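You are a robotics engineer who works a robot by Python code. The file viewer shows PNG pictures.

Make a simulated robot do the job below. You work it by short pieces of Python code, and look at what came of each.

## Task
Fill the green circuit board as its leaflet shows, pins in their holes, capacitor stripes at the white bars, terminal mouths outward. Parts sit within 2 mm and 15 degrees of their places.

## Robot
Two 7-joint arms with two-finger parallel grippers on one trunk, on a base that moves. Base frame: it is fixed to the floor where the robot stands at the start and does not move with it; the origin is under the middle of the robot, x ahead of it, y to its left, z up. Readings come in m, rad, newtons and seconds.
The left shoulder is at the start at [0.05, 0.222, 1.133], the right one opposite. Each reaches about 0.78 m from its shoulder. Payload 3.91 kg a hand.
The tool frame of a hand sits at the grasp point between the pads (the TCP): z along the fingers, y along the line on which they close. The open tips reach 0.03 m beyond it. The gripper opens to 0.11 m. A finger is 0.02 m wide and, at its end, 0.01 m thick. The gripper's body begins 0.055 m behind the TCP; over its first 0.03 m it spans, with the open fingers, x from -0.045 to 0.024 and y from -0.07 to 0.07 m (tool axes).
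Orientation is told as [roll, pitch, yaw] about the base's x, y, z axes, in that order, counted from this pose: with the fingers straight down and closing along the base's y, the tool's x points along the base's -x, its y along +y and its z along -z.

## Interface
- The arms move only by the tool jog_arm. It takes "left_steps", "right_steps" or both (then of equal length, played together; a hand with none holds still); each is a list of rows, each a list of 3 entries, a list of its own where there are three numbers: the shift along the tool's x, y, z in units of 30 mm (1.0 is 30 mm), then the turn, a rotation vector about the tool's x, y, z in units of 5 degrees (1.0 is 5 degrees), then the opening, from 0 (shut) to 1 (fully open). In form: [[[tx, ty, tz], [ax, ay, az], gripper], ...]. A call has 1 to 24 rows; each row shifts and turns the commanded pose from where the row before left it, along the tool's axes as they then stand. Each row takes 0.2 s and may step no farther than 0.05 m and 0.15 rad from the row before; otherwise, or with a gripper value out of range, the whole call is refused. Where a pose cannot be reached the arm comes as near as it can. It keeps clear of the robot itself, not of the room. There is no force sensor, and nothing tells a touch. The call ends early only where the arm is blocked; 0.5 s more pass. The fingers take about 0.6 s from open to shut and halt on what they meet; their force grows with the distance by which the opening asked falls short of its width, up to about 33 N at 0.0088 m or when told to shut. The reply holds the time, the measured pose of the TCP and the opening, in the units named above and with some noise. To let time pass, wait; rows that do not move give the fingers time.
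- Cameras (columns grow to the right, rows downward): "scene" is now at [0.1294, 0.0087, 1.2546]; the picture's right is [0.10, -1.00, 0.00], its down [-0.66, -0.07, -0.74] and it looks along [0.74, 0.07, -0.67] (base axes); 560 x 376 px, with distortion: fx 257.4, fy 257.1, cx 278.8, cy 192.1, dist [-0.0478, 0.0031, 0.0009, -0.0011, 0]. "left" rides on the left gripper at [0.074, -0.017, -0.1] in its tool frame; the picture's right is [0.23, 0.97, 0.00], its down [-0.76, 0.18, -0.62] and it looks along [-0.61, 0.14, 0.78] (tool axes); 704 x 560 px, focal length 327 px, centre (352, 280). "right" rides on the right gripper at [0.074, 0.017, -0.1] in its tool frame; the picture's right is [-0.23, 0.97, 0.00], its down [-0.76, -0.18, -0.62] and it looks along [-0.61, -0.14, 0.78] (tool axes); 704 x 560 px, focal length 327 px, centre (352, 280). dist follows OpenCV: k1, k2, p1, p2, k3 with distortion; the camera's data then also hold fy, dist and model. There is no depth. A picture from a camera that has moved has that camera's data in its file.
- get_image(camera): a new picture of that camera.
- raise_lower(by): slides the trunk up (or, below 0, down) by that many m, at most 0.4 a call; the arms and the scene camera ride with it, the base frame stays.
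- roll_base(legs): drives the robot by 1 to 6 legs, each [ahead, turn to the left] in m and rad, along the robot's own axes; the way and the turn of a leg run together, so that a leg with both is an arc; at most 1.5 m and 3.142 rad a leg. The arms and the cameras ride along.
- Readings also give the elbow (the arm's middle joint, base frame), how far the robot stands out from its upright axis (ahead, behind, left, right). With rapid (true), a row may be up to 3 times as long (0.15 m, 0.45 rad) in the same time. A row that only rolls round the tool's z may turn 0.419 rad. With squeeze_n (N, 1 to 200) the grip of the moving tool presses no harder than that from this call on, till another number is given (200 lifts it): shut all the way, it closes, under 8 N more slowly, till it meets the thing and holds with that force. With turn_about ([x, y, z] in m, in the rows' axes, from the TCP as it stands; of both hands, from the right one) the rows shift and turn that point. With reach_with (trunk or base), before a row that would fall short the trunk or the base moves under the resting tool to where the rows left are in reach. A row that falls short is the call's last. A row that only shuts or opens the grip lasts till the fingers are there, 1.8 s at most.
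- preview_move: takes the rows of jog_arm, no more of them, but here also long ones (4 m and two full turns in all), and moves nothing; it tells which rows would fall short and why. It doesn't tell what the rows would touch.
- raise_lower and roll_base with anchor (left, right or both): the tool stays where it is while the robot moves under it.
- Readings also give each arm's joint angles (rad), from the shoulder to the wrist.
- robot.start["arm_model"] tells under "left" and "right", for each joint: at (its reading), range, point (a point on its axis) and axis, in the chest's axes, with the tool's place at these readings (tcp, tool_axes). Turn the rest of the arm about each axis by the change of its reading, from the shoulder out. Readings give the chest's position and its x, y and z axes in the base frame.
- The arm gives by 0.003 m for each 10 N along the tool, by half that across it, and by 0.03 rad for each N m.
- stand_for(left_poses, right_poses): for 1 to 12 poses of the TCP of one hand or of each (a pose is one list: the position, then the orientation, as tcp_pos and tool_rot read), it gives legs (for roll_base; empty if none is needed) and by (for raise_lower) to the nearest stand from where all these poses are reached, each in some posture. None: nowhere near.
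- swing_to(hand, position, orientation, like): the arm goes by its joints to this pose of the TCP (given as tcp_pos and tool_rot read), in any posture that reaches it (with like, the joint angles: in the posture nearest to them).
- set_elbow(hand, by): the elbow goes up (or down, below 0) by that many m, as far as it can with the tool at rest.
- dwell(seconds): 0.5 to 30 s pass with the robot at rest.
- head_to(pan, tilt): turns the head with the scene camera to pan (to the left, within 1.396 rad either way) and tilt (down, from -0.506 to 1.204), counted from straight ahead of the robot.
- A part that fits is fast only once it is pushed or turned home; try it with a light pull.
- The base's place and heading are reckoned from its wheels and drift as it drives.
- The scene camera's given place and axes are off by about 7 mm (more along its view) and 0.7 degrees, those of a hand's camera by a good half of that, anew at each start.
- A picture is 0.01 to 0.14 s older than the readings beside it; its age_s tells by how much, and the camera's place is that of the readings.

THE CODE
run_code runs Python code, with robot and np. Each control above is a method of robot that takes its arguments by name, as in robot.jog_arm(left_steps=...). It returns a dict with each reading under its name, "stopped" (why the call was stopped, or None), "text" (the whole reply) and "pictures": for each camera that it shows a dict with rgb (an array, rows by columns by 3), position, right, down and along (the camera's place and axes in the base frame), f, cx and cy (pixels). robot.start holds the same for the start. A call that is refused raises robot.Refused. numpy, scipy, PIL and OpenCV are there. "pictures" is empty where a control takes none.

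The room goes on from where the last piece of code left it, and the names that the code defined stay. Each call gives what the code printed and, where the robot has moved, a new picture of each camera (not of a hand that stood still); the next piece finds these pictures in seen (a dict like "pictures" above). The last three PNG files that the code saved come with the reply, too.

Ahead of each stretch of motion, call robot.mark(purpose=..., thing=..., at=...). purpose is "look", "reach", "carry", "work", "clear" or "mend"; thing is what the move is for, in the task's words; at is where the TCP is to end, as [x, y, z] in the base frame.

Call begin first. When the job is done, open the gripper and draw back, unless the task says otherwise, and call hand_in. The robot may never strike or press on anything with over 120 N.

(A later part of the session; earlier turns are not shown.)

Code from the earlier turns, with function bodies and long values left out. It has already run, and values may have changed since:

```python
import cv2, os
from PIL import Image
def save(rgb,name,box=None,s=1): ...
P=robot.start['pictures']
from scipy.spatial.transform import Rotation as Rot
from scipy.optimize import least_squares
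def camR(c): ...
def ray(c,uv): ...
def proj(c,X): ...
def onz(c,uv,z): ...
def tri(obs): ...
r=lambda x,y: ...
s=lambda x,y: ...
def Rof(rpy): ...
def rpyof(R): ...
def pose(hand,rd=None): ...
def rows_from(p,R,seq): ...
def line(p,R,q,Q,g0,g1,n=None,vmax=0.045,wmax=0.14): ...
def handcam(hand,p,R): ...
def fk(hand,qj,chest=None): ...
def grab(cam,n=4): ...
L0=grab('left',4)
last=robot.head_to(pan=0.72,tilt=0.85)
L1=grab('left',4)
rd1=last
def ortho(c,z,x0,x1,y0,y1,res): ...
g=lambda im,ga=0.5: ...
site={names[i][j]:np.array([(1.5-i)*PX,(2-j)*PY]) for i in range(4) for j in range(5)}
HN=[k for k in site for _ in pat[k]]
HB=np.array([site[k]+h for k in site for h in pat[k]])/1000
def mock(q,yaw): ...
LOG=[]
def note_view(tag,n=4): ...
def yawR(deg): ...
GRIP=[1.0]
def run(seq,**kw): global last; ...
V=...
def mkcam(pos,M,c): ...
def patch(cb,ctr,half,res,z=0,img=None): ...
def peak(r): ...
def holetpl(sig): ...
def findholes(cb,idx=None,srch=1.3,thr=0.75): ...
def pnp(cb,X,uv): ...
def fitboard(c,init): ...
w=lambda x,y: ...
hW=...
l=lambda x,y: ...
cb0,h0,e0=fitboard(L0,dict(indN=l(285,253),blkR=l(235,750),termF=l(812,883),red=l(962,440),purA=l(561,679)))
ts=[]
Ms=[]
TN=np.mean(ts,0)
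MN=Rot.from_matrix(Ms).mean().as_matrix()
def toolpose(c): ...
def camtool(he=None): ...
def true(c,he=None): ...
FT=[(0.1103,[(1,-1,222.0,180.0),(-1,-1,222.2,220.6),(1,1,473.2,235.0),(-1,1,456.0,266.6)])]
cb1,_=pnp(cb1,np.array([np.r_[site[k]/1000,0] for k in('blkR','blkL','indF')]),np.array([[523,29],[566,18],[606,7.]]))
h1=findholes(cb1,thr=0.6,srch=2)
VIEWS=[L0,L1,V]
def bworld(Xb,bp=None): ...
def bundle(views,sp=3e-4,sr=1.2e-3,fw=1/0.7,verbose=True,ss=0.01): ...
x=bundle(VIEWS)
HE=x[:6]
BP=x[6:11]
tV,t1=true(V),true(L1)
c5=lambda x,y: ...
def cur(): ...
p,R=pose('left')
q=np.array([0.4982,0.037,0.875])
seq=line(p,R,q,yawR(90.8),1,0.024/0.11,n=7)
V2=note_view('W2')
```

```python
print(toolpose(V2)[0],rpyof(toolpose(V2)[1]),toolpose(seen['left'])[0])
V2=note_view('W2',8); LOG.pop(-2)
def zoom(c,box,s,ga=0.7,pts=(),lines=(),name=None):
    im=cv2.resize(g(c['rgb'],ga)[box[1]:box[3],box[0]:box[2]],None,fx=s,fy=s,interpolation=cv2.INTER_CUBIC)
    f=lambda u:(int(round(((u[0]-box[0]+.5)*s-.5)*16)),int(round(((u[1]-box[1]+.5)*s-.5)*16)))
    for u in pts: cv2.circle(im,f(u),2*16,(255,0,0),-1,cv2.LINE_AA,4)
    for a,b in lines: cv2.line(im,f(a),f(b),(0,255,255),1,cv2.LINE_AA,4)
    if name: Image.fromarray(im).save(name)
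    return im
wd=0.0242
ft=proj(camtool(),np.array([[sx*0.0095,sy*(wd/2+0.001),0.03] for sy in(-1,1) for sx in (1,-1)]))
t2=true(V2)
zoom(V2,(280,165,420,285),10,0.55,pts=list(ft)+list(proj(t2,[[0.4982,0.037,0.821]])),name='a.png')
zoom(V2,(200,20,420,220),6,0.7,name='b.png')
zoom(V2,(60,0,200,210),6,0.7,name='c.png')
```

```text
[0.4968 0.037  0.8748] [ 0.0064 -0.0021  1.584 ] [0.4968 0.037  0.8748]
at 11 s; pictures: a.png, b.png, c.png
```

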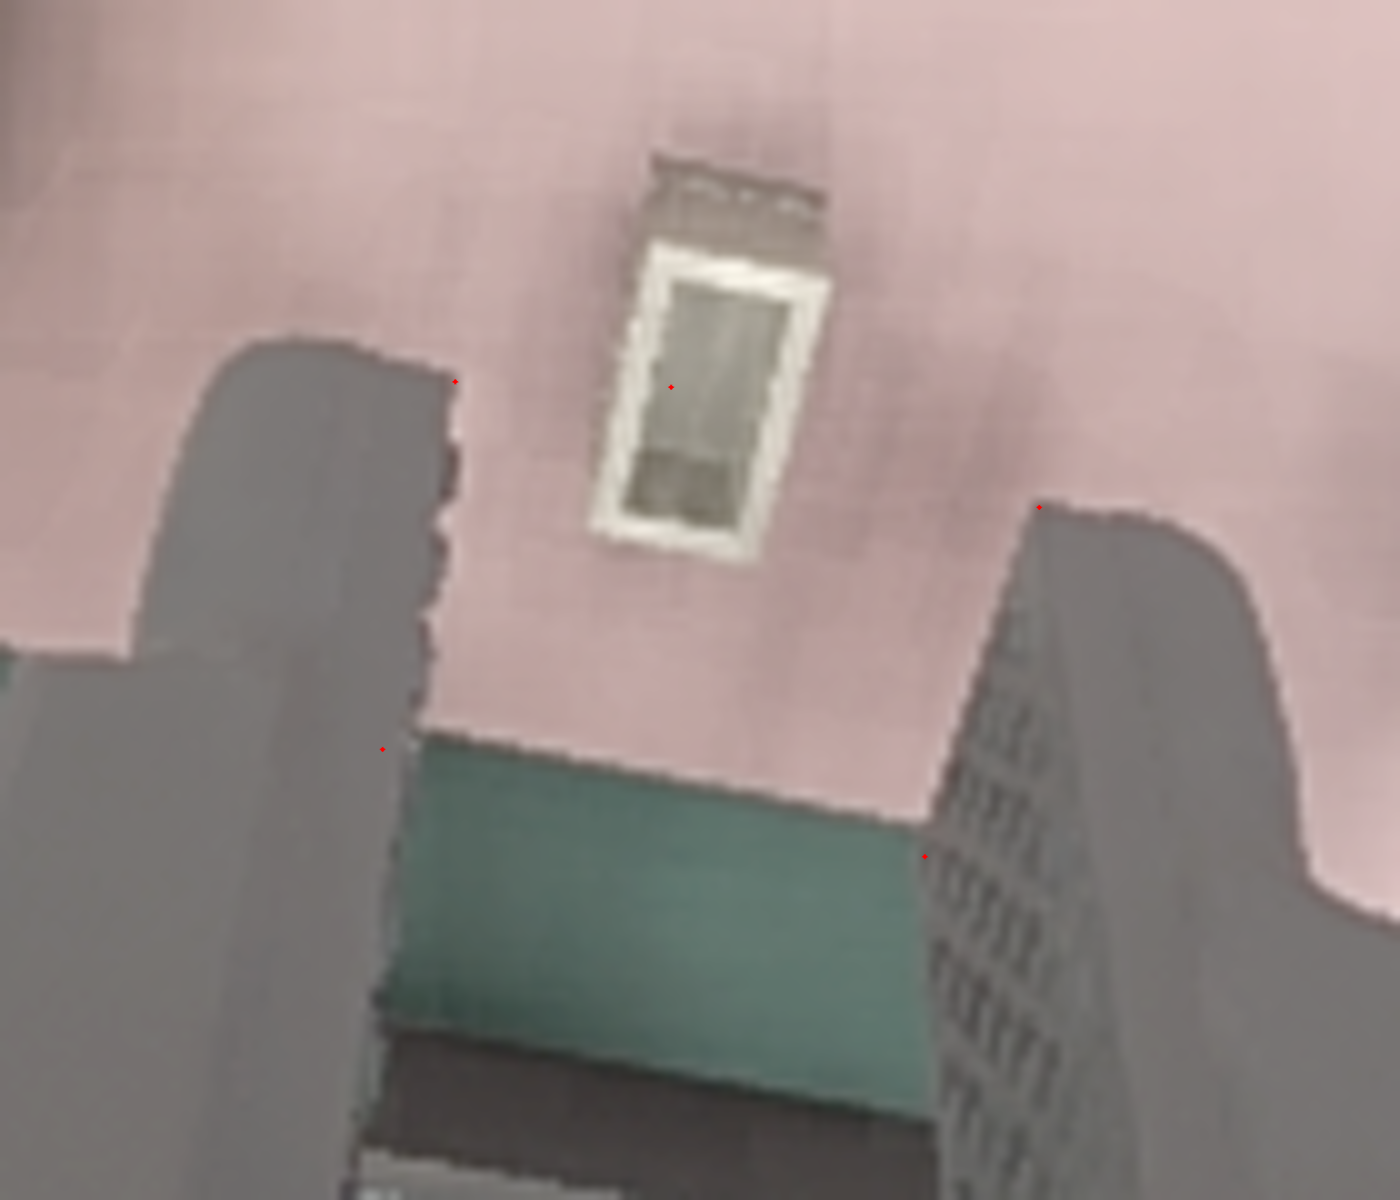

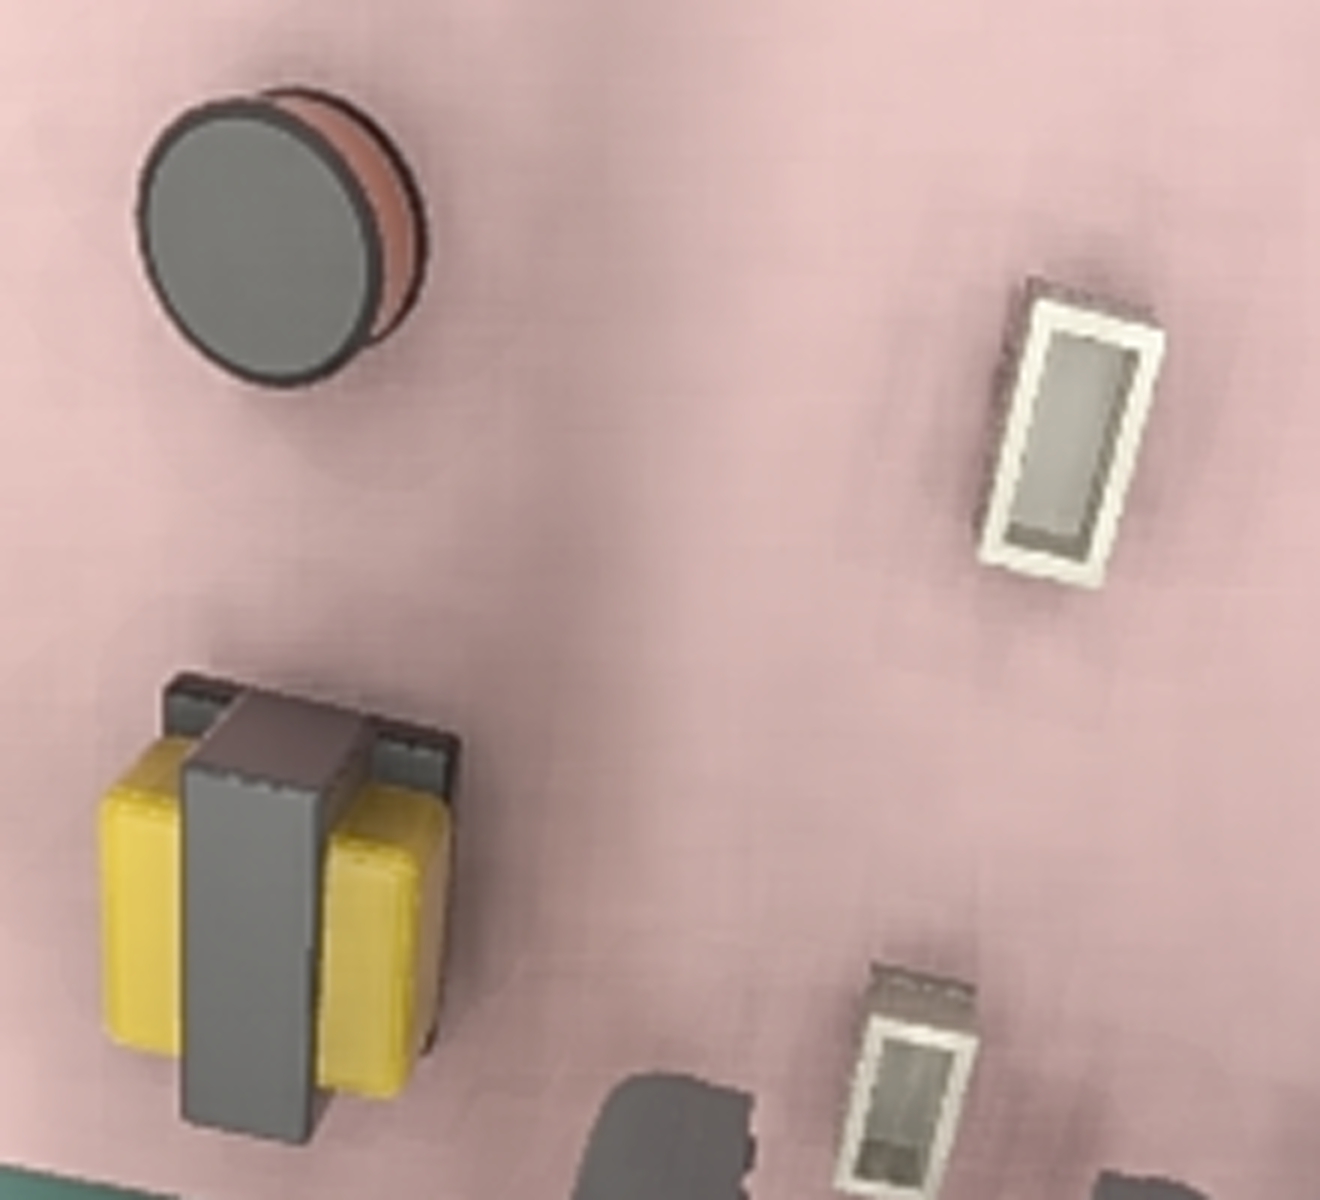

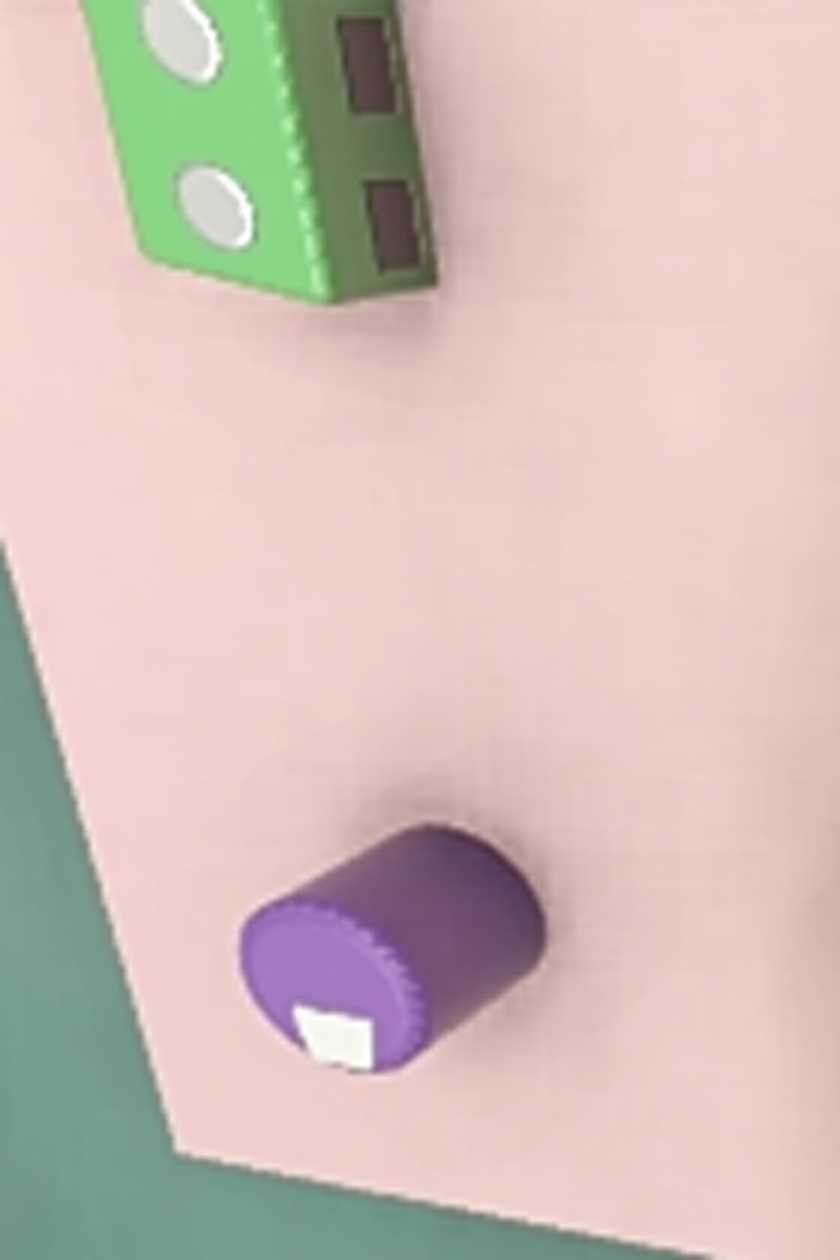

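```python
from scipy.ndimage import map_coordinates, gaussian_filter
# primitives in mm, part frame (x,y as standing on the mat): ('b',hx,hy,z0,z1,cx,cy) ('c',r,z0,z1)
SH=dict(con=(lambda d:[('b',d[0],d[1],0,d[2],0,0)]), box=(lambda d:[('b',d[0],d[1],0,d[2],0,0)]),
        cyl=(lambda d:[('c',d[0],0,d[1])]),
        btn=(lambda d:[('b',d[0],d[0],0,d[1],0,0),('c',d[2],d[1],d[3])]),
        tra=(lambda d:[('b',d[0],d[1],d[6],d[2],0,0),('b',d[3],d[4],0,d[5],0,0),('b',d[7],d[8],d[5],d[9],0,0)]))
DIM=dict(con=np.array([4.,8,9.5]),term=np.array([5.5,8,11.]),rel=np.array([7.5,9.5,16.]),film=np.array([5.,13,16]),
         ind=np.array([7.,17]),pur=np.array([6.,20]),blk=np.array([7.5,26]),btn=np.array([6.,7,5.2,12]),tra=np.array([4.,14,22,11,13,4,4,11,9,20]))
KIND=dict(con='con',term='box',rel='box',film='box',ind='cyl',pur='cyl',blk='cyl',btn='btn',tra='tra')
def samples(prims,cl):
    P_=[];T_=[];V_=[];I_=[]
    for ii,pr in enumerate(prims):
        if pr[0]=='b':
            _,hx,hy,z0,z1,cx,cy=pr; h=np.array([hx,hy,(z1-z0)/2]); c0=np.array([cx,cy,(z0+z1)/2]); u=np.linspace(-.72,.72,7)
            for a in range(3):
                b,c=(a+1)%3,(a+2)%3
                for sb in(-1,1):
                    for sc in(-1,1):
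                        X=np.tile(c0,(7,1)); X[:,a]+=u*h[a]; X[:,b]+=sb*h[b]; X[:,c]+=sc*h[c]
                        fb=sb*(cl[b]-X[0,b])>0; fc=sc*(cl[c]-X[0,c])>0
                        P_.append(X);T_.append(np.tile(np.eye(3)[a],(7,1)));V_.append(np.full(7,int(fb)+int(fc)));I_.append(np.full(7,ii))
        else:
            _,r,z0,z1=pr; th=np.arange(32)*np.pi/16; n=np.c_[np.cos(th),np.sin(th),0*th]; t=np.c_[-n[:,1],n[:,0],0*th]
            fr=((cl-r*n)*n).sum(1)>0
            P_+= [r*n+[0,0,z1],r*n+[0,0,z0]];T_+=[t,t];V_+=[1+fr.astype(int),fr.astype(int)];I_+=[np.full(32,ii)]*2
            dd=np.hypot(cl[0],cl[1]); a0=np.arctan2(cl[1],cl[0]); da=np.arccos(min(1,r/max(dd,1e-6)))
            for s_ in(-1,1):
                z=z0+(z1-z0)*np.linspace(.12,.88,8); P_.append(np.c_[np.full(8,r*np.cos(a0+s_*da)),np.full(8,r*np.sin(a0+s_*da)),z]);T_.append(np.tile([0,0,1.],(8,1)));V_.append(np.full(8,int(dd>2*r)));I_.append(np.full(8,ii))
    return np.vstack(P_),np.vstack(T_),np.concatenate(V_),np.concatenate(I_)
def inside(pr,X,m=0.15):
    if pr[0]=='b':
        _,hx,hy,z0,z1,cx,cy=pr; return (abs(X[...,0]-cx)<hx-m)&(abs(X[...,1]-cy)<hy-m)&(X[...,2]>z0-0.01)&(X[...,2]<z1-m)
    _,r,z0,z1=pr; return (np.hypot(X[...,0],X[...,1])<r-m)&(X[...,2]>z0-0.01)&(X[...,2]<z1-m)
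def fingermask(wd,dil=2):
    m=np.zeros((560,704),np.uint8); ct=camtool()
    cv2.fillPoly(m,[np.array([[0,385],[15,305],[80,292],[605,374],[665,465],[704,500],[704,560],[0,560]])],1)
    for sy in(-1,1):
        for z0,z1,th in((0.03,0.005,0.0095),(0.008,-0.06,0.017)):
            X=np.array([[sx*0.0102,sy*(wd/2+0.0003+t),z] for sx in(-1,1) for t in(0,th) for z in(z0,z1)])
            cv2.fillConvexPoly(m,cv2.convexHull((proj(ct,X)*16).round().astype(np.int32)),1,8,4)
    return cv2.dilate(m,np.ones((2*dil+1,2*dil+1),np.uint8)) if dil else m
def model_pts(cam,ty,dim,pos,Rm):
    cl=Rm.T@(cam['position']-pos)*1000; prims=SH[KIND[ty]](dim); X,T,Vv,I=samples(prims,cl)
    return prims,cl,X,T,Vv,I,pos+X@Rm.T/1000
def measure(cam,ty,dim,pos,Rm,mask=None,rng=2.5,sil=False,gmin=4):
    prims,cl,X,T,Vv,I,Wp=model_pts(cam,ty,dim,pos,Rm)
    ok=(Vv==1) if sil else (Vv>0)
    d=cl-X; d/=np.linalg.norm(d,axis=1)[:,None]; Z=X[:,None]+d[:,None]*np.arange(0.4,35,0.4)[None,:,None]
    for ii,pr in enumerate(prims): ok&=~(inside(pr,Z).any(1)&(I!=ii))
    uv=proj(cam,Wp); t=proj(cam,Wp+T@Rm.T*1e-3)-uv; tl=np.linalg.norm(t,axis=1); t/=tl[:,None]+1e-9; n=np.c_[-t[:,1],t[:,0]]
    ok&=(uv[:,0]>4)&(uv[:,0]<699)&(uv[:,1]>4)&(uv[:,1]<555)&(tl>0.2)
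    if mask is not None:
        ii=np.clip(uv.round().astype(int),0,[703,559]); ok&=mask[ii[:,1],ii[:,0]]==0
    idx=np.where(ok)[0]
    if len(idx)==0: return idx,np.zeros((0,2)),np.zeros((0,2)),np.zeros(0)
    s=np.arange(-rng-0.5,rng+0.51,0.25); im=cam['rgb'].astype(np.float32); prof=0
    for k in(-1,0,1):
        Q=uv[idx,None]+n[idx,None]*s[None,:,None]+t[idx,None]*k*0.7
        prof=prof+cv2.remap(im,Q[...,0].astype(np.float32),Q[...,1].astype(np.float32),cv2.INTER_CUBIC)/3
    gr=np.linalg.norm(prof[:,4:]-prof[:,:-4],axis=2); s2=s[2:-2]
    pk=(gr[:,1:-1]>=gr[:,:-2])&(gr[:,1:-1]>gr[:,2:]); sc=np.where(pk,gr[:,1:-1]*np.exp(-0.5*(s2[1:-1]/(rng*0.7))**2),0)
    j=sc.argmax(1)+1; r_=np.arange(len(idx)); a,b,c=gr[r_,j-1],gr[r_,j],gr[r_,j+1]
    off=s2[j]+0.25*0.5*(a-c)/np.minimum(a-2*b+c,-1e-6); good=(sc.max(1)>gmin)
    wgt=np.clip(b/30,0.2,1)
    return idx[good],(uv[idx]+n[idx]*off[:,None])[good],n[idx][good],wgt[good]
def eres(cam,ty,dim,pos,Rm,m):
    idx,uv,n,wg=m
    if len(idx)==0: return np.zeros(0)
    Wp=model_pts(cam,ty,dim,pos,Rm)[-1]
    return ((proj(cam,Wp[idx])-uv)*n).sum(1)*wg
def Rz(a): return Rot.from_euler('z',a).as_matrix()
def overlay(cam,ty,dim,pos,Rm,half=32,s=6,extra=(),ga=0.7,mask=None):
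    prims,cl,X,T,Vv,I,Wp=model_pts(cam,ty,dim,pos,Rm); ok=Vv>0
    d=cl-X; d/=np.linalg.norm(d,axis=1)[:,None]; Z=X[:,None]+d[:,None]*np.arange(0.4,35,0.4)[None,:,None]
    for ii,pr in enumerate(prims): ok&=~(inside(pr,Z).any(1)&(I!=ii))
    uv=proj(cam,Wp); c=uv.mean(0).round().astype(int); c=np.clip(c,half,[704-half,560-half]); box=(c[0]-half,c[1]-half,c[0]+half,c[1]+half)
    im=zoom(cam,box,s,ga); f=lambda u:(int(round(((u[0]-box[0]+.5)*s-.5)*16)),int(round(((u[1]-box[1]+.5)*s-.5)*16)))
    for u in uv[ok]: cv2.circle(im,f(u),20,(0,255,255),-1,cv2.LINE_AA,4)
    for u in extra: cv2.circle(im,f(u),32,(255,0,0),-1,cv2.LINE_AA,4)
    return im
def sheet(ims,nc,name):
    while len(ims)%nc: ims=ims+[np.zeros_like(ims[0])]
    Image.fromarray(np.vstack([np.hstack(ims[i:i+nc]) for i in range(0,len(ims),nc)])).save(name)
# tie points for a first joint fit
za=lambda x,y:(280+(x+.5)/10-.5,165+(y+.5)/10-.5); zb=lambda x,y:(200+(x+.5)/6-.5,20+(y+.5)/6-.5); zc=lambda x,y:(60+(x+.5)/6-.5,(y+.5)/6-.5)
zoom(V,(165,15,460,215),5,0.8,name='a.png')
zoom(V2,(410,90,540,280),6,0.8,name='b.png')
zoom(V2,(210,280,400,350),7,0.8,name='c.png')
```

```text
at 11 s; pictures: a.png, b.png, c.png
```

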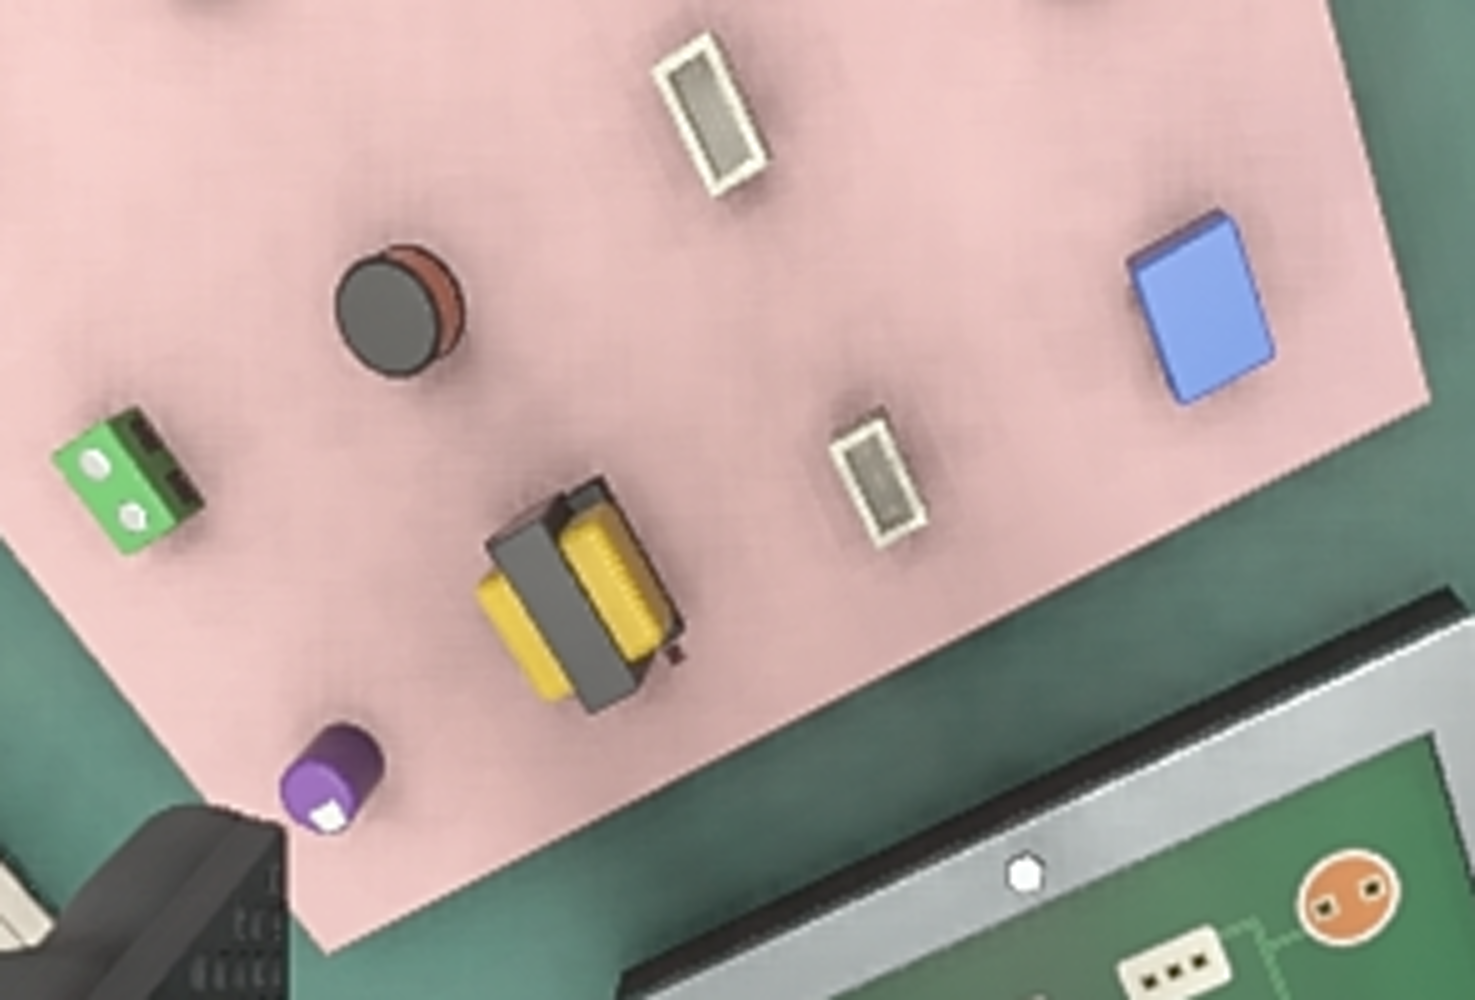

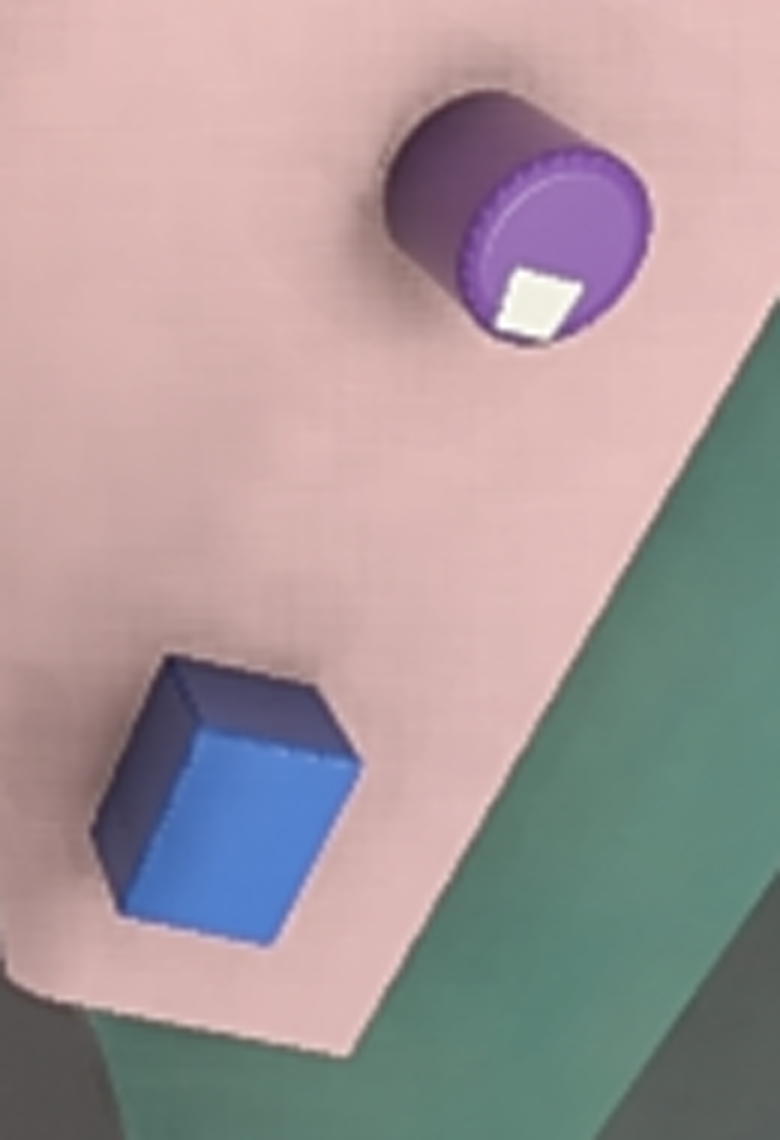

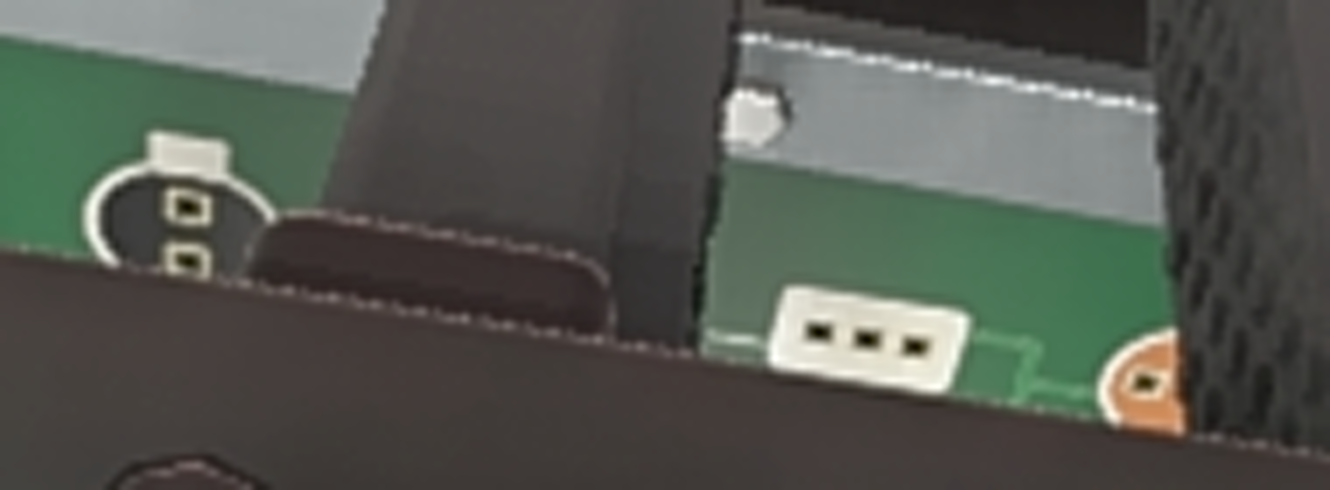

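```python
zv=lambda x,y:(165+(x+.5)/5-.5,15+(y+.5)/5-.5); zd=lambda x,y:(410+(x+.5)/6-.5,90+(y+.5)/6-.5); ze=lambda x,y:(210+(x+.5)/7-.5,280+(y+.5)/7-.5)
V2['holes']={}
for nm,off,u in(('blkR',(0,-3.75),ze(188,206)),('conN',(5,0),ze(819,331)),('conN',(0,0),ze(867,339)),('conN',(-5,0),ze(915,346)),('indN',(4.5,0),ze(1145,383))):
    k=int(np.argmin(np.linalg.norm(HB-(site[nm]+off)/1000,axis=1))); V2['holes'][k]=(np.array(u),1)
FT=[(0.1103,[(1,-1,222.0,180.0),(-1,-1,222.2,220.6),(1,1,473.2,235.0),(-1,1,456.0,266.6)]),(0.0242,[(1,-1,*za(455,376)),(1,1,*za(1036,501))])]
L1['ties']=dict(mfl=c5(1315,628),scr1=c5(986,591),scr2=c5(949,599),pm=c5(1214,542),c2a=c5(918,15),c2b=c5(836,40),ind=c5(923,324))
V['ties']=dict(mfl=zv(328,953),mnl=zv(1431,400),scr1=zv(133,517),scr2=zv(95,463),pm=zv(328,815),c2a=zv(718,198),c2b=zv(653,70),c2c=zv(711,32),c2d=zv(770,166),
    c1a=zv(829,441),c1b=zv(881,417),c1c=zv(928,524),c1d=zv(881,549),r1=zv(1183,405),r2=zv(1276,356),ind=zv(388,315))
V2['ties']=dict(mfl=zc(174,1152),mnl=zd(349,1057),scr1=zc(215,207),scr2=zc(181,40),pm=zc(336,1037),c2a=zb(978,561),c2b=zb(1035,298),c2c=zb(1166,327),c2d=zb(1099,589),
    c1a=za(650,239),c1b=za(833,279),c1c=za(756,563),c1d=za(587,529),r1=zd(122,913),r2=zd(272,947),ind=zb(260,241))
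TIE={}
def bundle(views,sp=3e-4,sr=1.2e-3,fw=1/0.4,verbose=True,ss=0.01):
    tn=sorted({k for c in views for k in c.get('ties',{})}); nv=len(views)
    for k in tn:
        if k not in TIE: TIE[k]=tri([(true(c),c['ties'][k]) for c in views if k in c.get('ties',{})])[0]
    def res(x):
        he=x[:6];bp=x[6:11];fg=x[11:13]; out=[he[:3]/0.004,he[3:]/0.007,[(bp[4]-1)/ss],[fg[0]/0.001,fg[1]/0.0007]]
        tp=dict(zip(tn,x[13+6*nv:].reshape(-1,3))); ct=camtool(he)
        for n,c in enumerate(views):
            d=x[13+6*n:19+6*n]; p,R=toolpose(c)
            p=p+d[:3];R=Rot.from_rotvec(d[3:]).as_matrix()@R
            cc=mkcam(p+R@ct['position'],R@camR(ct),c)
            ks=list(c['holes'])
            if ks: out.append(((proj(cc,bworld(HB[ks],bp))-np.array([c['holes'][k][0] for k in ks]))/0.15).ravel())
            if c.get('ties'): out.append(((proj(cc,np.array([tp[k] for k in c['ties']]))-np.array(list(c['ties'].values())))/0.3).ravel())
            s=np.array([sp]*3+[sr]*3)
            if c.get('free'): s[[0,1,5]]=0.02; s[2:5]*=2
            out.append(d/s)
        for wd,pts in FT:
            pts=np.array(pts); X=np.c_[pts[:,0]*(0.01+fg[1]),pts[:,1]*(wd/2+fg[0]),np.full(len(pts),0.03)]
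            out.append(((proj(ct,X)-pts[:,2:])*fw).ravel())
        return np.concatenate(out)
    x0=np.r_[HE,BP,0,0,np.zeros(6*nv),np.ravel([TIE[k] for k in tn])]
    r=least_squares(res,x0,x_scale=np.full(len(x0),1e-3),loss='soft_l1',f_scale=2)
    sd=np.sqrt(np.diag(np.linalg.inv(r.jac.T@r.jac)))
    TIE.update(zip(tn,r.x[13+6*nv:].reshape(-1,3)))
    if verbose:
        print('cost',r.cost,len(r.fun),'HE',(r.x[:6]*1000).round(2),'sd',(sd[:6]*1000).round(2)); print('BP',r.x[6:11],'sd',sd[6:11],'finger',r.x[11:13]*1000)
        for n,c in enumerate(views): print(c.get('tag'),(r.x[13+6*n:19+6*n]*1000).round(2))
        print('finger res',(r.fun[-sum(2*len(p) for _,p in FT):]/fw).round(1))
    for n,c in enumerate(views): c['d']=r.x[13+6*n:19+6*n]
    return r.x
VIEWS=[L0,L1,V,V2]
x=bundle(VIEWS,sp=5e-4,sr=2e-3); HE=x[:6];BP=x[6:11]
for k in TIE: print(k,TIE[k])
```

```text
cost 44.283328268159835 333 HE [-1.61  1.58  1.53 -0.89 -6.31 -0.83] sd [0.36 0.32 0.44 1.52 1.7  1.94]
BP [0.501  0.2123 0.8135 0.0141 1.0059] sd [0.0006 0.0009 0.0011 0.0023 0.0032] finger [ 0.9973 -0.4487]
None [-2.48  6.34  0.21  0.88 -1.87  9.64]
L1 [-0.02  0.4  -0.48  0.09  0.3  -1.27]
W1 [-0.6  -0.54  0.59  1.17  1.21  1.3 ]
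W2 [ 0.65  0.11 -0.13 -0.13 -1.31 -0.74]
finger res [-0.2  0.1  0.3 -0.1  0.  -0.7 -0.3  0.2 -0.1  0.2  0.3  0.3]
c1a [0.5019 0.0279 0.8248]
c1b [0.4929 0.0281 0.8245]
c1c [0.4928 0.0443 0.824 ]
c1d [0.5014 0.0449 0.823 ]
c2a [ 0.5021 -0.0057  0.8229]
c2b [ 0.5026 -0.0217  0.8236]
c2c [ 0.4936 -0.0221  0.8222]
c2d [ 0.4933 -0.0059  0.8233]
ind [ 0.5501 -0.0137  0.8301]
mfl [0.6301 0.0665 0.8132]
mnl [0.4162 0.0634 0.8134]
pm [0.6015 0.0407 0.8342]
r1 [0.4517 0.0449 0.8277]
r2 [0.4376 0.0446 0.8284]
scr1 [ 0.6024 -0.0085  0.8278]
scr2 [ 0.6018 -0.0166  0.8289]
at 11 s; pictures: none, as the robot has not moved
```

```python
def refined(c):
    p,R=toolpose(c); d=c.get('d',np.zeros(6)); ct=camtool(); p=p+d[:3];R=Rot.from_rotvec(d[3:]).as_matrix()@R
    return mkcam(p+R@ct['position'],R@camR(ct),c)
MZ=0.8133
matnames=[['pur1','term1','btnA','pur2','btnR'],['tra','ind1','ind2','blk1','blk2'],['con1','con2','relA','film','btnB'],['relB','pur3','btnC','term2','relC']]
def typ(n): return [t for t in('pur','term','btn','tra','ind','blk','con','rel','film') if n.startswith(t)][0]
# rough tops from pictures
r1,rV,r2,r0=refined(L1),refined(V),refined(V2),refined(L0)
DIM.update(con=np.array([4.3,8.1,10.]),term=np.array([5.5,8,14.]),rel=np.array([7.5,9.5,15.]),ind=np.array([7.,17]),pur=np.array([5.7,20.5]))
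top=dict(pur1=(r2,zc(335,985)),term1=(rV,zv(114,490)),btnA=(r1,c5(752,648)),pur2=(r1,c5(540,706)),btnR=(r1,c5(341,748)),tra=(r2,zb(248,950)),ind1=(r2,zb(260,241)),ind2=(r1,c5(688,389)),
  blk1=(r1,c5(453,461)),blk2=(r1,c5(232,521)),con1=(r2,za(706,405)),con2=(r2,zb(1069,447)),relA=(r1,c5(612,78)),film=(r1,c5(362,152)),btnB=(r1,c5(130,223)),relB=(r2,zd(240,838)),pur3=(r2,zd(555,246)))
HT=lambda ty: DIM[ty][{'con':2,'box':2,'cyl':1,'btn':3,'tra':2}[KIND[ty]]]/1000
PM={n:np.r_[onz(c,u,MZ+HT(typ(n)))[:2],-0.0145] for n,(c,u) in top.items()}
for row in matnames: print([(n,PM[n][:2].round(4).tolist()) for n in row if n in PM])
def ppos(n): return np.r_[PM[n][:2],MZ],Rz(PM[n][2])
sheet([overlay(c,typ(n),DIM[typ(n)],*ppos(n),half=36,s=5) for n,c in(('tra',r2),('tra',rV),('tra',r1),('btnA',rV),('btnB',r1),('blk2',r1),('film',r1),('term1',rV),('relB',r2),('pur3',r2),('con1',r2),('ind1',r2))],4,'a.png')
```

```text
[('pur1', [0.6011, 0.0369]), ('term1', [0.6027, -0.0126]), ('btnA', [0.6034, -0.0626]), ('pur2', [0.603, -0.1123]), ('btnR', [0.6041, -0.1635])]
[('tra', [0.5481, 0.0297]), ('ind1', [0.5501, -0.0138]), ('ind2', [0.5504, -0.0632]), ('blk1', [0.5514, -0.1134]), ('blk2', [0.5519, -0.163])]
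[('con1', [0.4972, 0.0365]), ('con2', [0.4979, -0.014]), ('relA', [0.4989, -0.0643]), ('film', [0.4992, -0.1145]), ('btnB', [0.4999, -0.1648])]
[('relB', [0.445, 0.0351]), ('pur3', [0.4463, -0.0151])]
at 11 s; pictures: a.png
```

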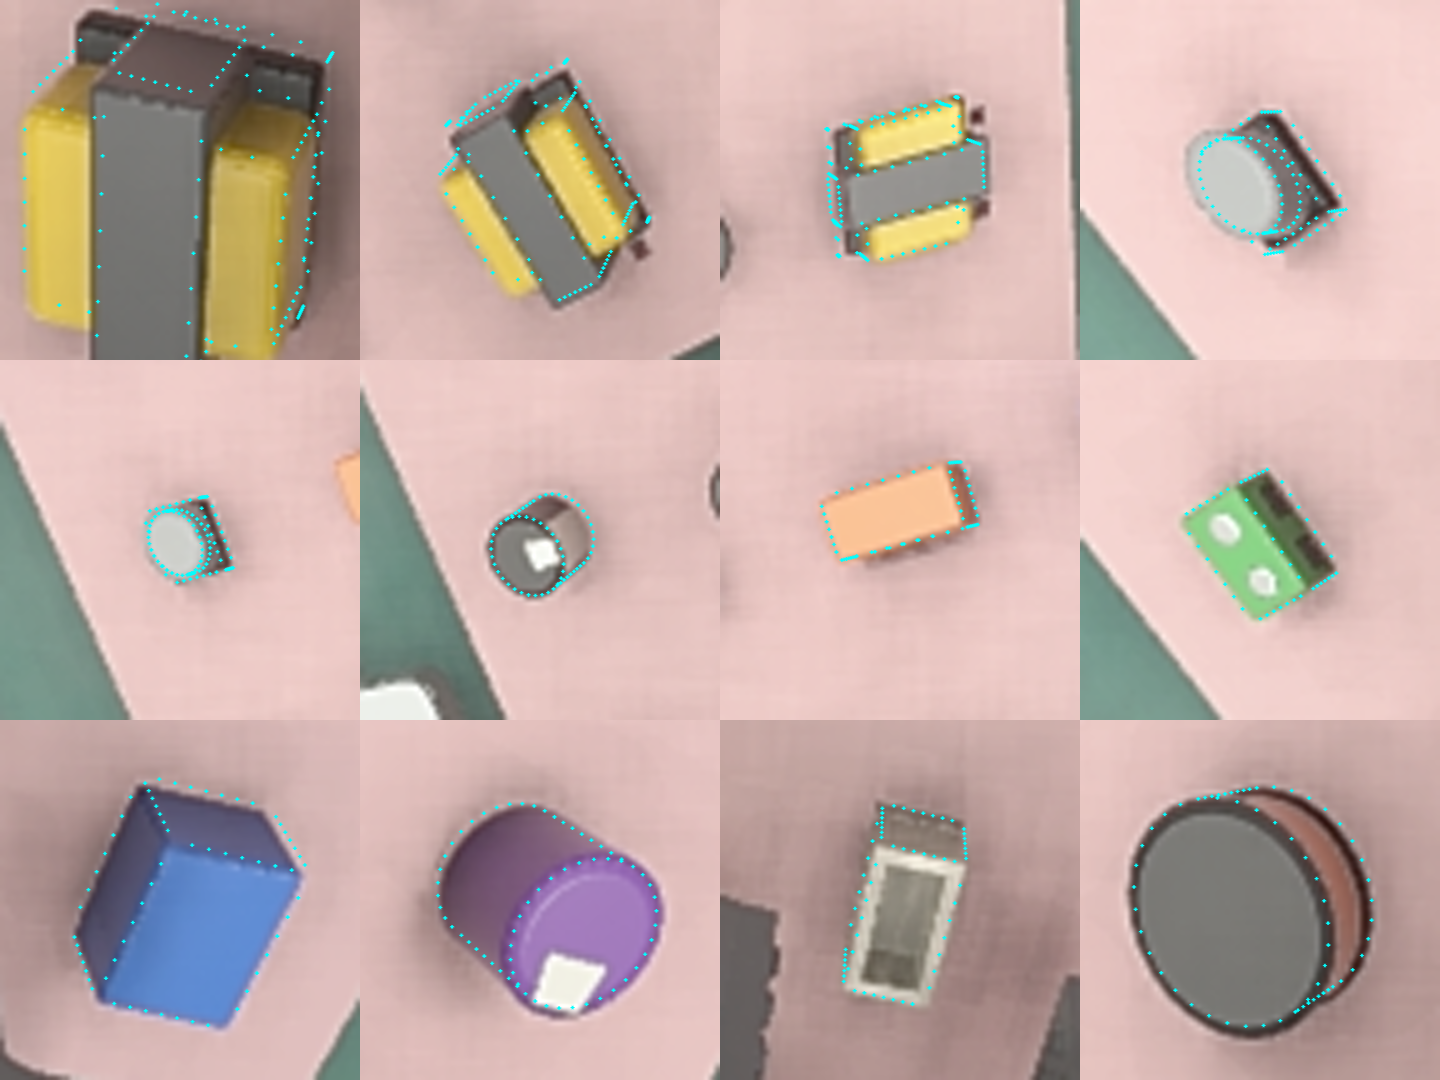

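```python
for n in PM: PM[n][2]=0.0145
DIM['btn']=np.array([6.,7,5.5,15.])
def camm(c):
    r=refined(c); r['mask']=fingermask(c['rd']['left_width']); return r
def fittype(ty,parts,cams,fixdim=False,its=(2.5,1.5,1.2),sil=False):
    nd=len(DIM[ty]); d0=DIM[ty].copy()
    for rng in its:
        ms=[(n,c,measure(c,ty,DIM[ty],*ppos(n),mask=c['mask'],rng=rng,sil=sil)) for n in parts for c in cams]
        ms=[m for m in ms if len(m[2][0])>8]
        def res(x):
            out=[(x[:nd]-d0)/(0.01 if fixdim else 3)]
            for n,c,m in ms:
                k=nd+3*parts.index(n); out.append(eres(c,ty,x[:nd],np.r_[x[k:k+2]/1000,MZ],Rz(x[k+2]/100),m)/0.3)
            for i,n in enumerate(parts): out.append([(x[nd+3*i+2]-1.45)/(0.1 if KIND[ty]=='cyl' else 5)])
            return np.concatenate(out)
        x0=np.r_[DIM[ty],np.concatenate([PM[n]*[1000,1000,100] for n in parts])]
        r=least_squares(res,x0,loss='cauchy',f_scale=1.5); DIM[ty]=r.x[:nd]
        for i,n in enumerate(parts): PM[n]=r.x[nd+3*i:nd+3*i+3]/[1000,1000,100]
    print(ty,DIM[ty].round(2),'med res px',np.median(abs(r.fun))*0.3,{n:PM[n].round(4).tolist() for n in parts})
CAMS=[camm(c) for c in(L1,V,V2)]
for ty in('con','term','rel','ind','pur','btn','blk','film'): fittype(ty,[n for n in PM if typ(n)==ty],CAMS)
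sheet([overlay(c,typ(n),DIM[typ(n)],*ppos(n),half=36,s=5) for n,c in(('con2',r2),('con1',rV),('ind2',rV),('btnA',rV),('btnB',r1),('blk2',r1),('pur1',r2),('term1',rV),('relB',r2),('pur3',r2),('con1',r2),('ind1',r2))],4,'a.png')
```

```text
con [ 4.47  7.94 11.23] med res px 0.12350639770963417 {'con1': [0.4973, 0.0362, 0.0297], 'con2': [0.498, -0.014, 0.0213]}
term [ 5.32  8.04 13.63] med res px 0.18565758042153016 {'term1': [0.6028, -0.0127, 0.0211]}
rel [ 7.25  9.26 15.01] med res px 0.1706072940641091 {'relA': [0.4983, -0.064, 0.0184], 'relB': [0.445, 0.0356, 0.0066]}
ind [ 7.46 15.75] med res px 0.14889745283421574 {'ind1': [0.5504, -0.0132, 0.0145], 'ind2': [0.551, -0.0636, 0.0145]}
pur [ 6.15 19.12] med res px 0.23653638546726014 {'pur1': [0.6023, 0.038, 0.0145], 'pur2': [0.6041, -0.1135, 0.0145], 'pur3': [0.4453, -0.0147, 0.0145]}
btn [ 5.85  4.57  5.94 13.15] med res px 0.19549829606886113 {'btnA': [0.6038, -0.063, -0.0151], 'btnR': [0.6046, -0.1637, 0.0844], 'btnB': [0.4997, -0.1649, -0.0673]}
blk [ 7.87 23.71] med res px 0.09573751859266871 {'blk1': [0.5517, -0.114, 0.0145], 'blk2': [0.5524, -0.1643, 0.0145]}
film [ 4.52 12.5  18.13] med res px 0.10577859260589764 {'film': [0.4995, -0.1141, 0.0407]}
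at 11 s; pictures: a.png
```

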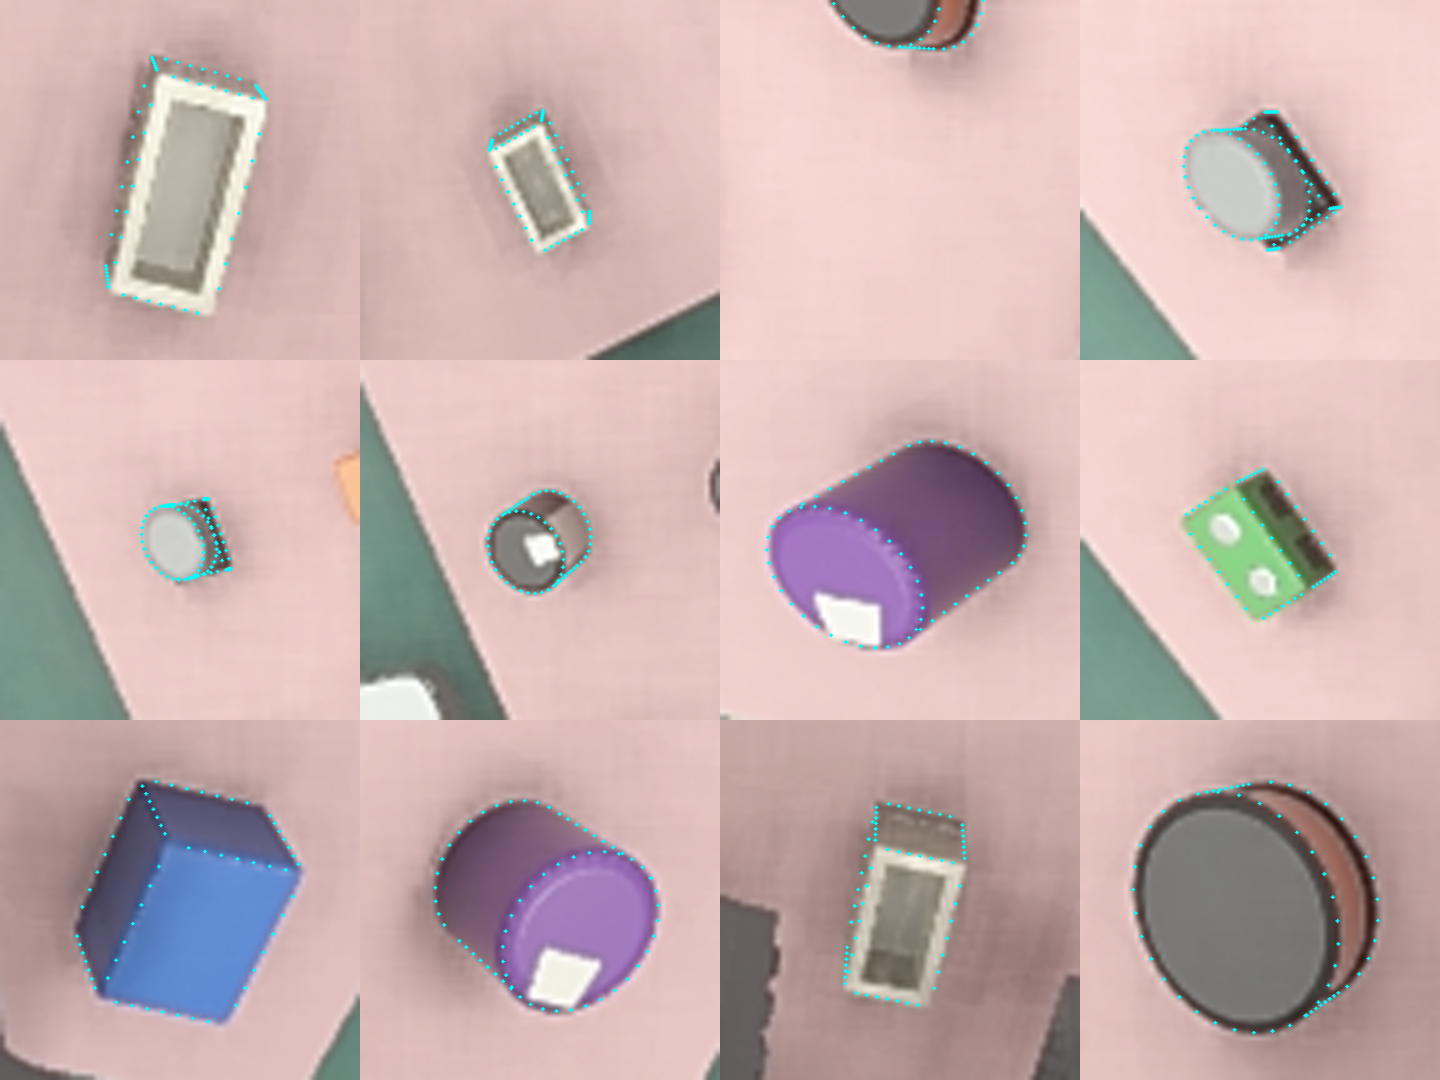

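```python
x=bundle(VIEWS,sp=5e-4,sr=2e-3,ss=0.0007); HE=x[:6];BP=x[6:11]
MZ=(TIE['mfl'][2]+TIE['mnl'][2])/2; print('MZ',MZ,TIE['mfl'],TIE['mnl'])
CAMS=[camm(c) for c in(L1,V,V2)]
for ty in('con','term','rel','ind','pur','btn','blk','film'): fittype(ty,[n for n in PM if typ(n)==ty],CAMS)
def truetool(cam):
    ct=camtool(); R=camR(cam)@camR(ct).T; return cam['position']-R@ct['position'],R
def run(seq,start=None,**kw):
    global last
    p,R=start if start is not None else pose('left'); rows=rows_from(p,R,seq)
    last=robot.jog_arm(left_steps=rows,**kw); GRIP[0]=rows[-1][2]
    print('t',last['clock'],'stopped',last['stopped'],'tcp',last['left_tcp_pos'],'rot',last['left_tool_rot'],'w',last['left_width'],'aim',seq[-1][0].round(4))
    return last
p,R=truetool(refined(V2)); print(p,rpyof(R))
q=np.r_[PM['con1'][:2],MZ+0.03+0.0025]; Q=Rof([0,0,np.pi/2+0.018])
seq=line(p,R,q,Q,GRIP[0],0.018/0.11,n=3)
robot.mark(purpose='reach',thing='white connector',at=q.tolist())
run(seq,(p,R)); V3=note_view('pre con1')
print(toolpose(V3)[0],rpyof(toolpose(V3)[1]))
t3=true(V3)
Image.fromarray(overlay(t3,'con',DIM['con'],*ppos('con1'),half=50,s=10)).save('a.png')
```

```text
cost 45.90390964062837 333 HE [-1.5   1.64  1.51 -0.49 -6.89 -0.68] sd [0.35 0.32 0.44 1.52 1.68 1.94]
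BP [0.501  0.2109 0.8151 0.0139 1.0003] sd [0.0006 0.0005 0.0006 0.0023 0.0007] finger [ 1.0136 -0.4409]
None [-1.9   5.16 -0.57  1.04 -1.33  9.63]
L1 [-0.09  0.52 -0.9  -0.25  0.52 -1.24]
W1 [-0.45 -0.65  0.49  0.97  1.51  1.2 ]
W2 [ 0.57  0.08  0.39  0.33 -1.09 -0.69]
finger res [-0.1  0.1  0.3 -0.1 -0.  -0.7 -0.3  0.2 -0.1  0.2  0.3  0.3]
MZ 0.8147063449302911 [0.6294 0.0659 0.8147] [0.4166 0.0629 0.8148]
con [ 4.45  7.89 11.14] med res px 0.12096757610065698 {'con1': [0.4973, 0.0358, 0.0271], 'con2': [0.498, -0.0142, 0.021]}
term [ 5.3   8.01 13.53] med res px 0.2071427707372289 {'term1': [0.6023, -0.0128, 0.0219]}
rel [ 7.21  9.21 14.89] med res px 0.16980219168306435 {'relA': [0.4982, -0.0639, 0.0139], 'relB': [0.4452, 0.0352, 0.0052]}
ind [ 7.42 15.59] med res px 0.16395006614922616 {'ind1': [0.5502, -0.0134, 0.0145], 'ind2': [0.5508, -0.0636, 0.0145]}
pur [ 6.13 19.  ] med res px 0.24326751491352444 {'pur1': [0.6018, 0.0376, 0.0145], 'pur2': [0.6037, -0.1133, 0.0145], 'pur3': [0.4456, -0.0148, 0.0145]}
btn [ 5.84  4.26  5.93 12.94] med res px 0.2190153622660695 {'btnA': [0.6034, -0.0629, -0.0179], 'btnR': [0.6041, -0.1632, 0.0816], 'btnB': [0.4997, -0.1645, -0.0659]}
blk [ 7.83 23.67] med res px 0.10782987176049474 {'blk1': [0.5514, -0.1137, 0.0145], 'blk2': [0.5521, -0.1638, 0.0145]}
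film [ 4.52 12.45 17.99] med res px 0.09460087191178333 {'film': [0.4994, -0.1139, 0.0438]}
[0.4973 0.037  0.8752] [ 0.0053 -0.0024  1.5833]
t 11.6 stopped None tcp [0.4989, 0.036, 0.8479] rot [-0.003, -0.004, 1.59] w 0.0183 aim [0.4973 0.0358 0.8472]
[0.498  0.0368 0.8469] [-0.003  -0.0063  1.5897]
at 12 s; pictures: scene, left, a.png
```

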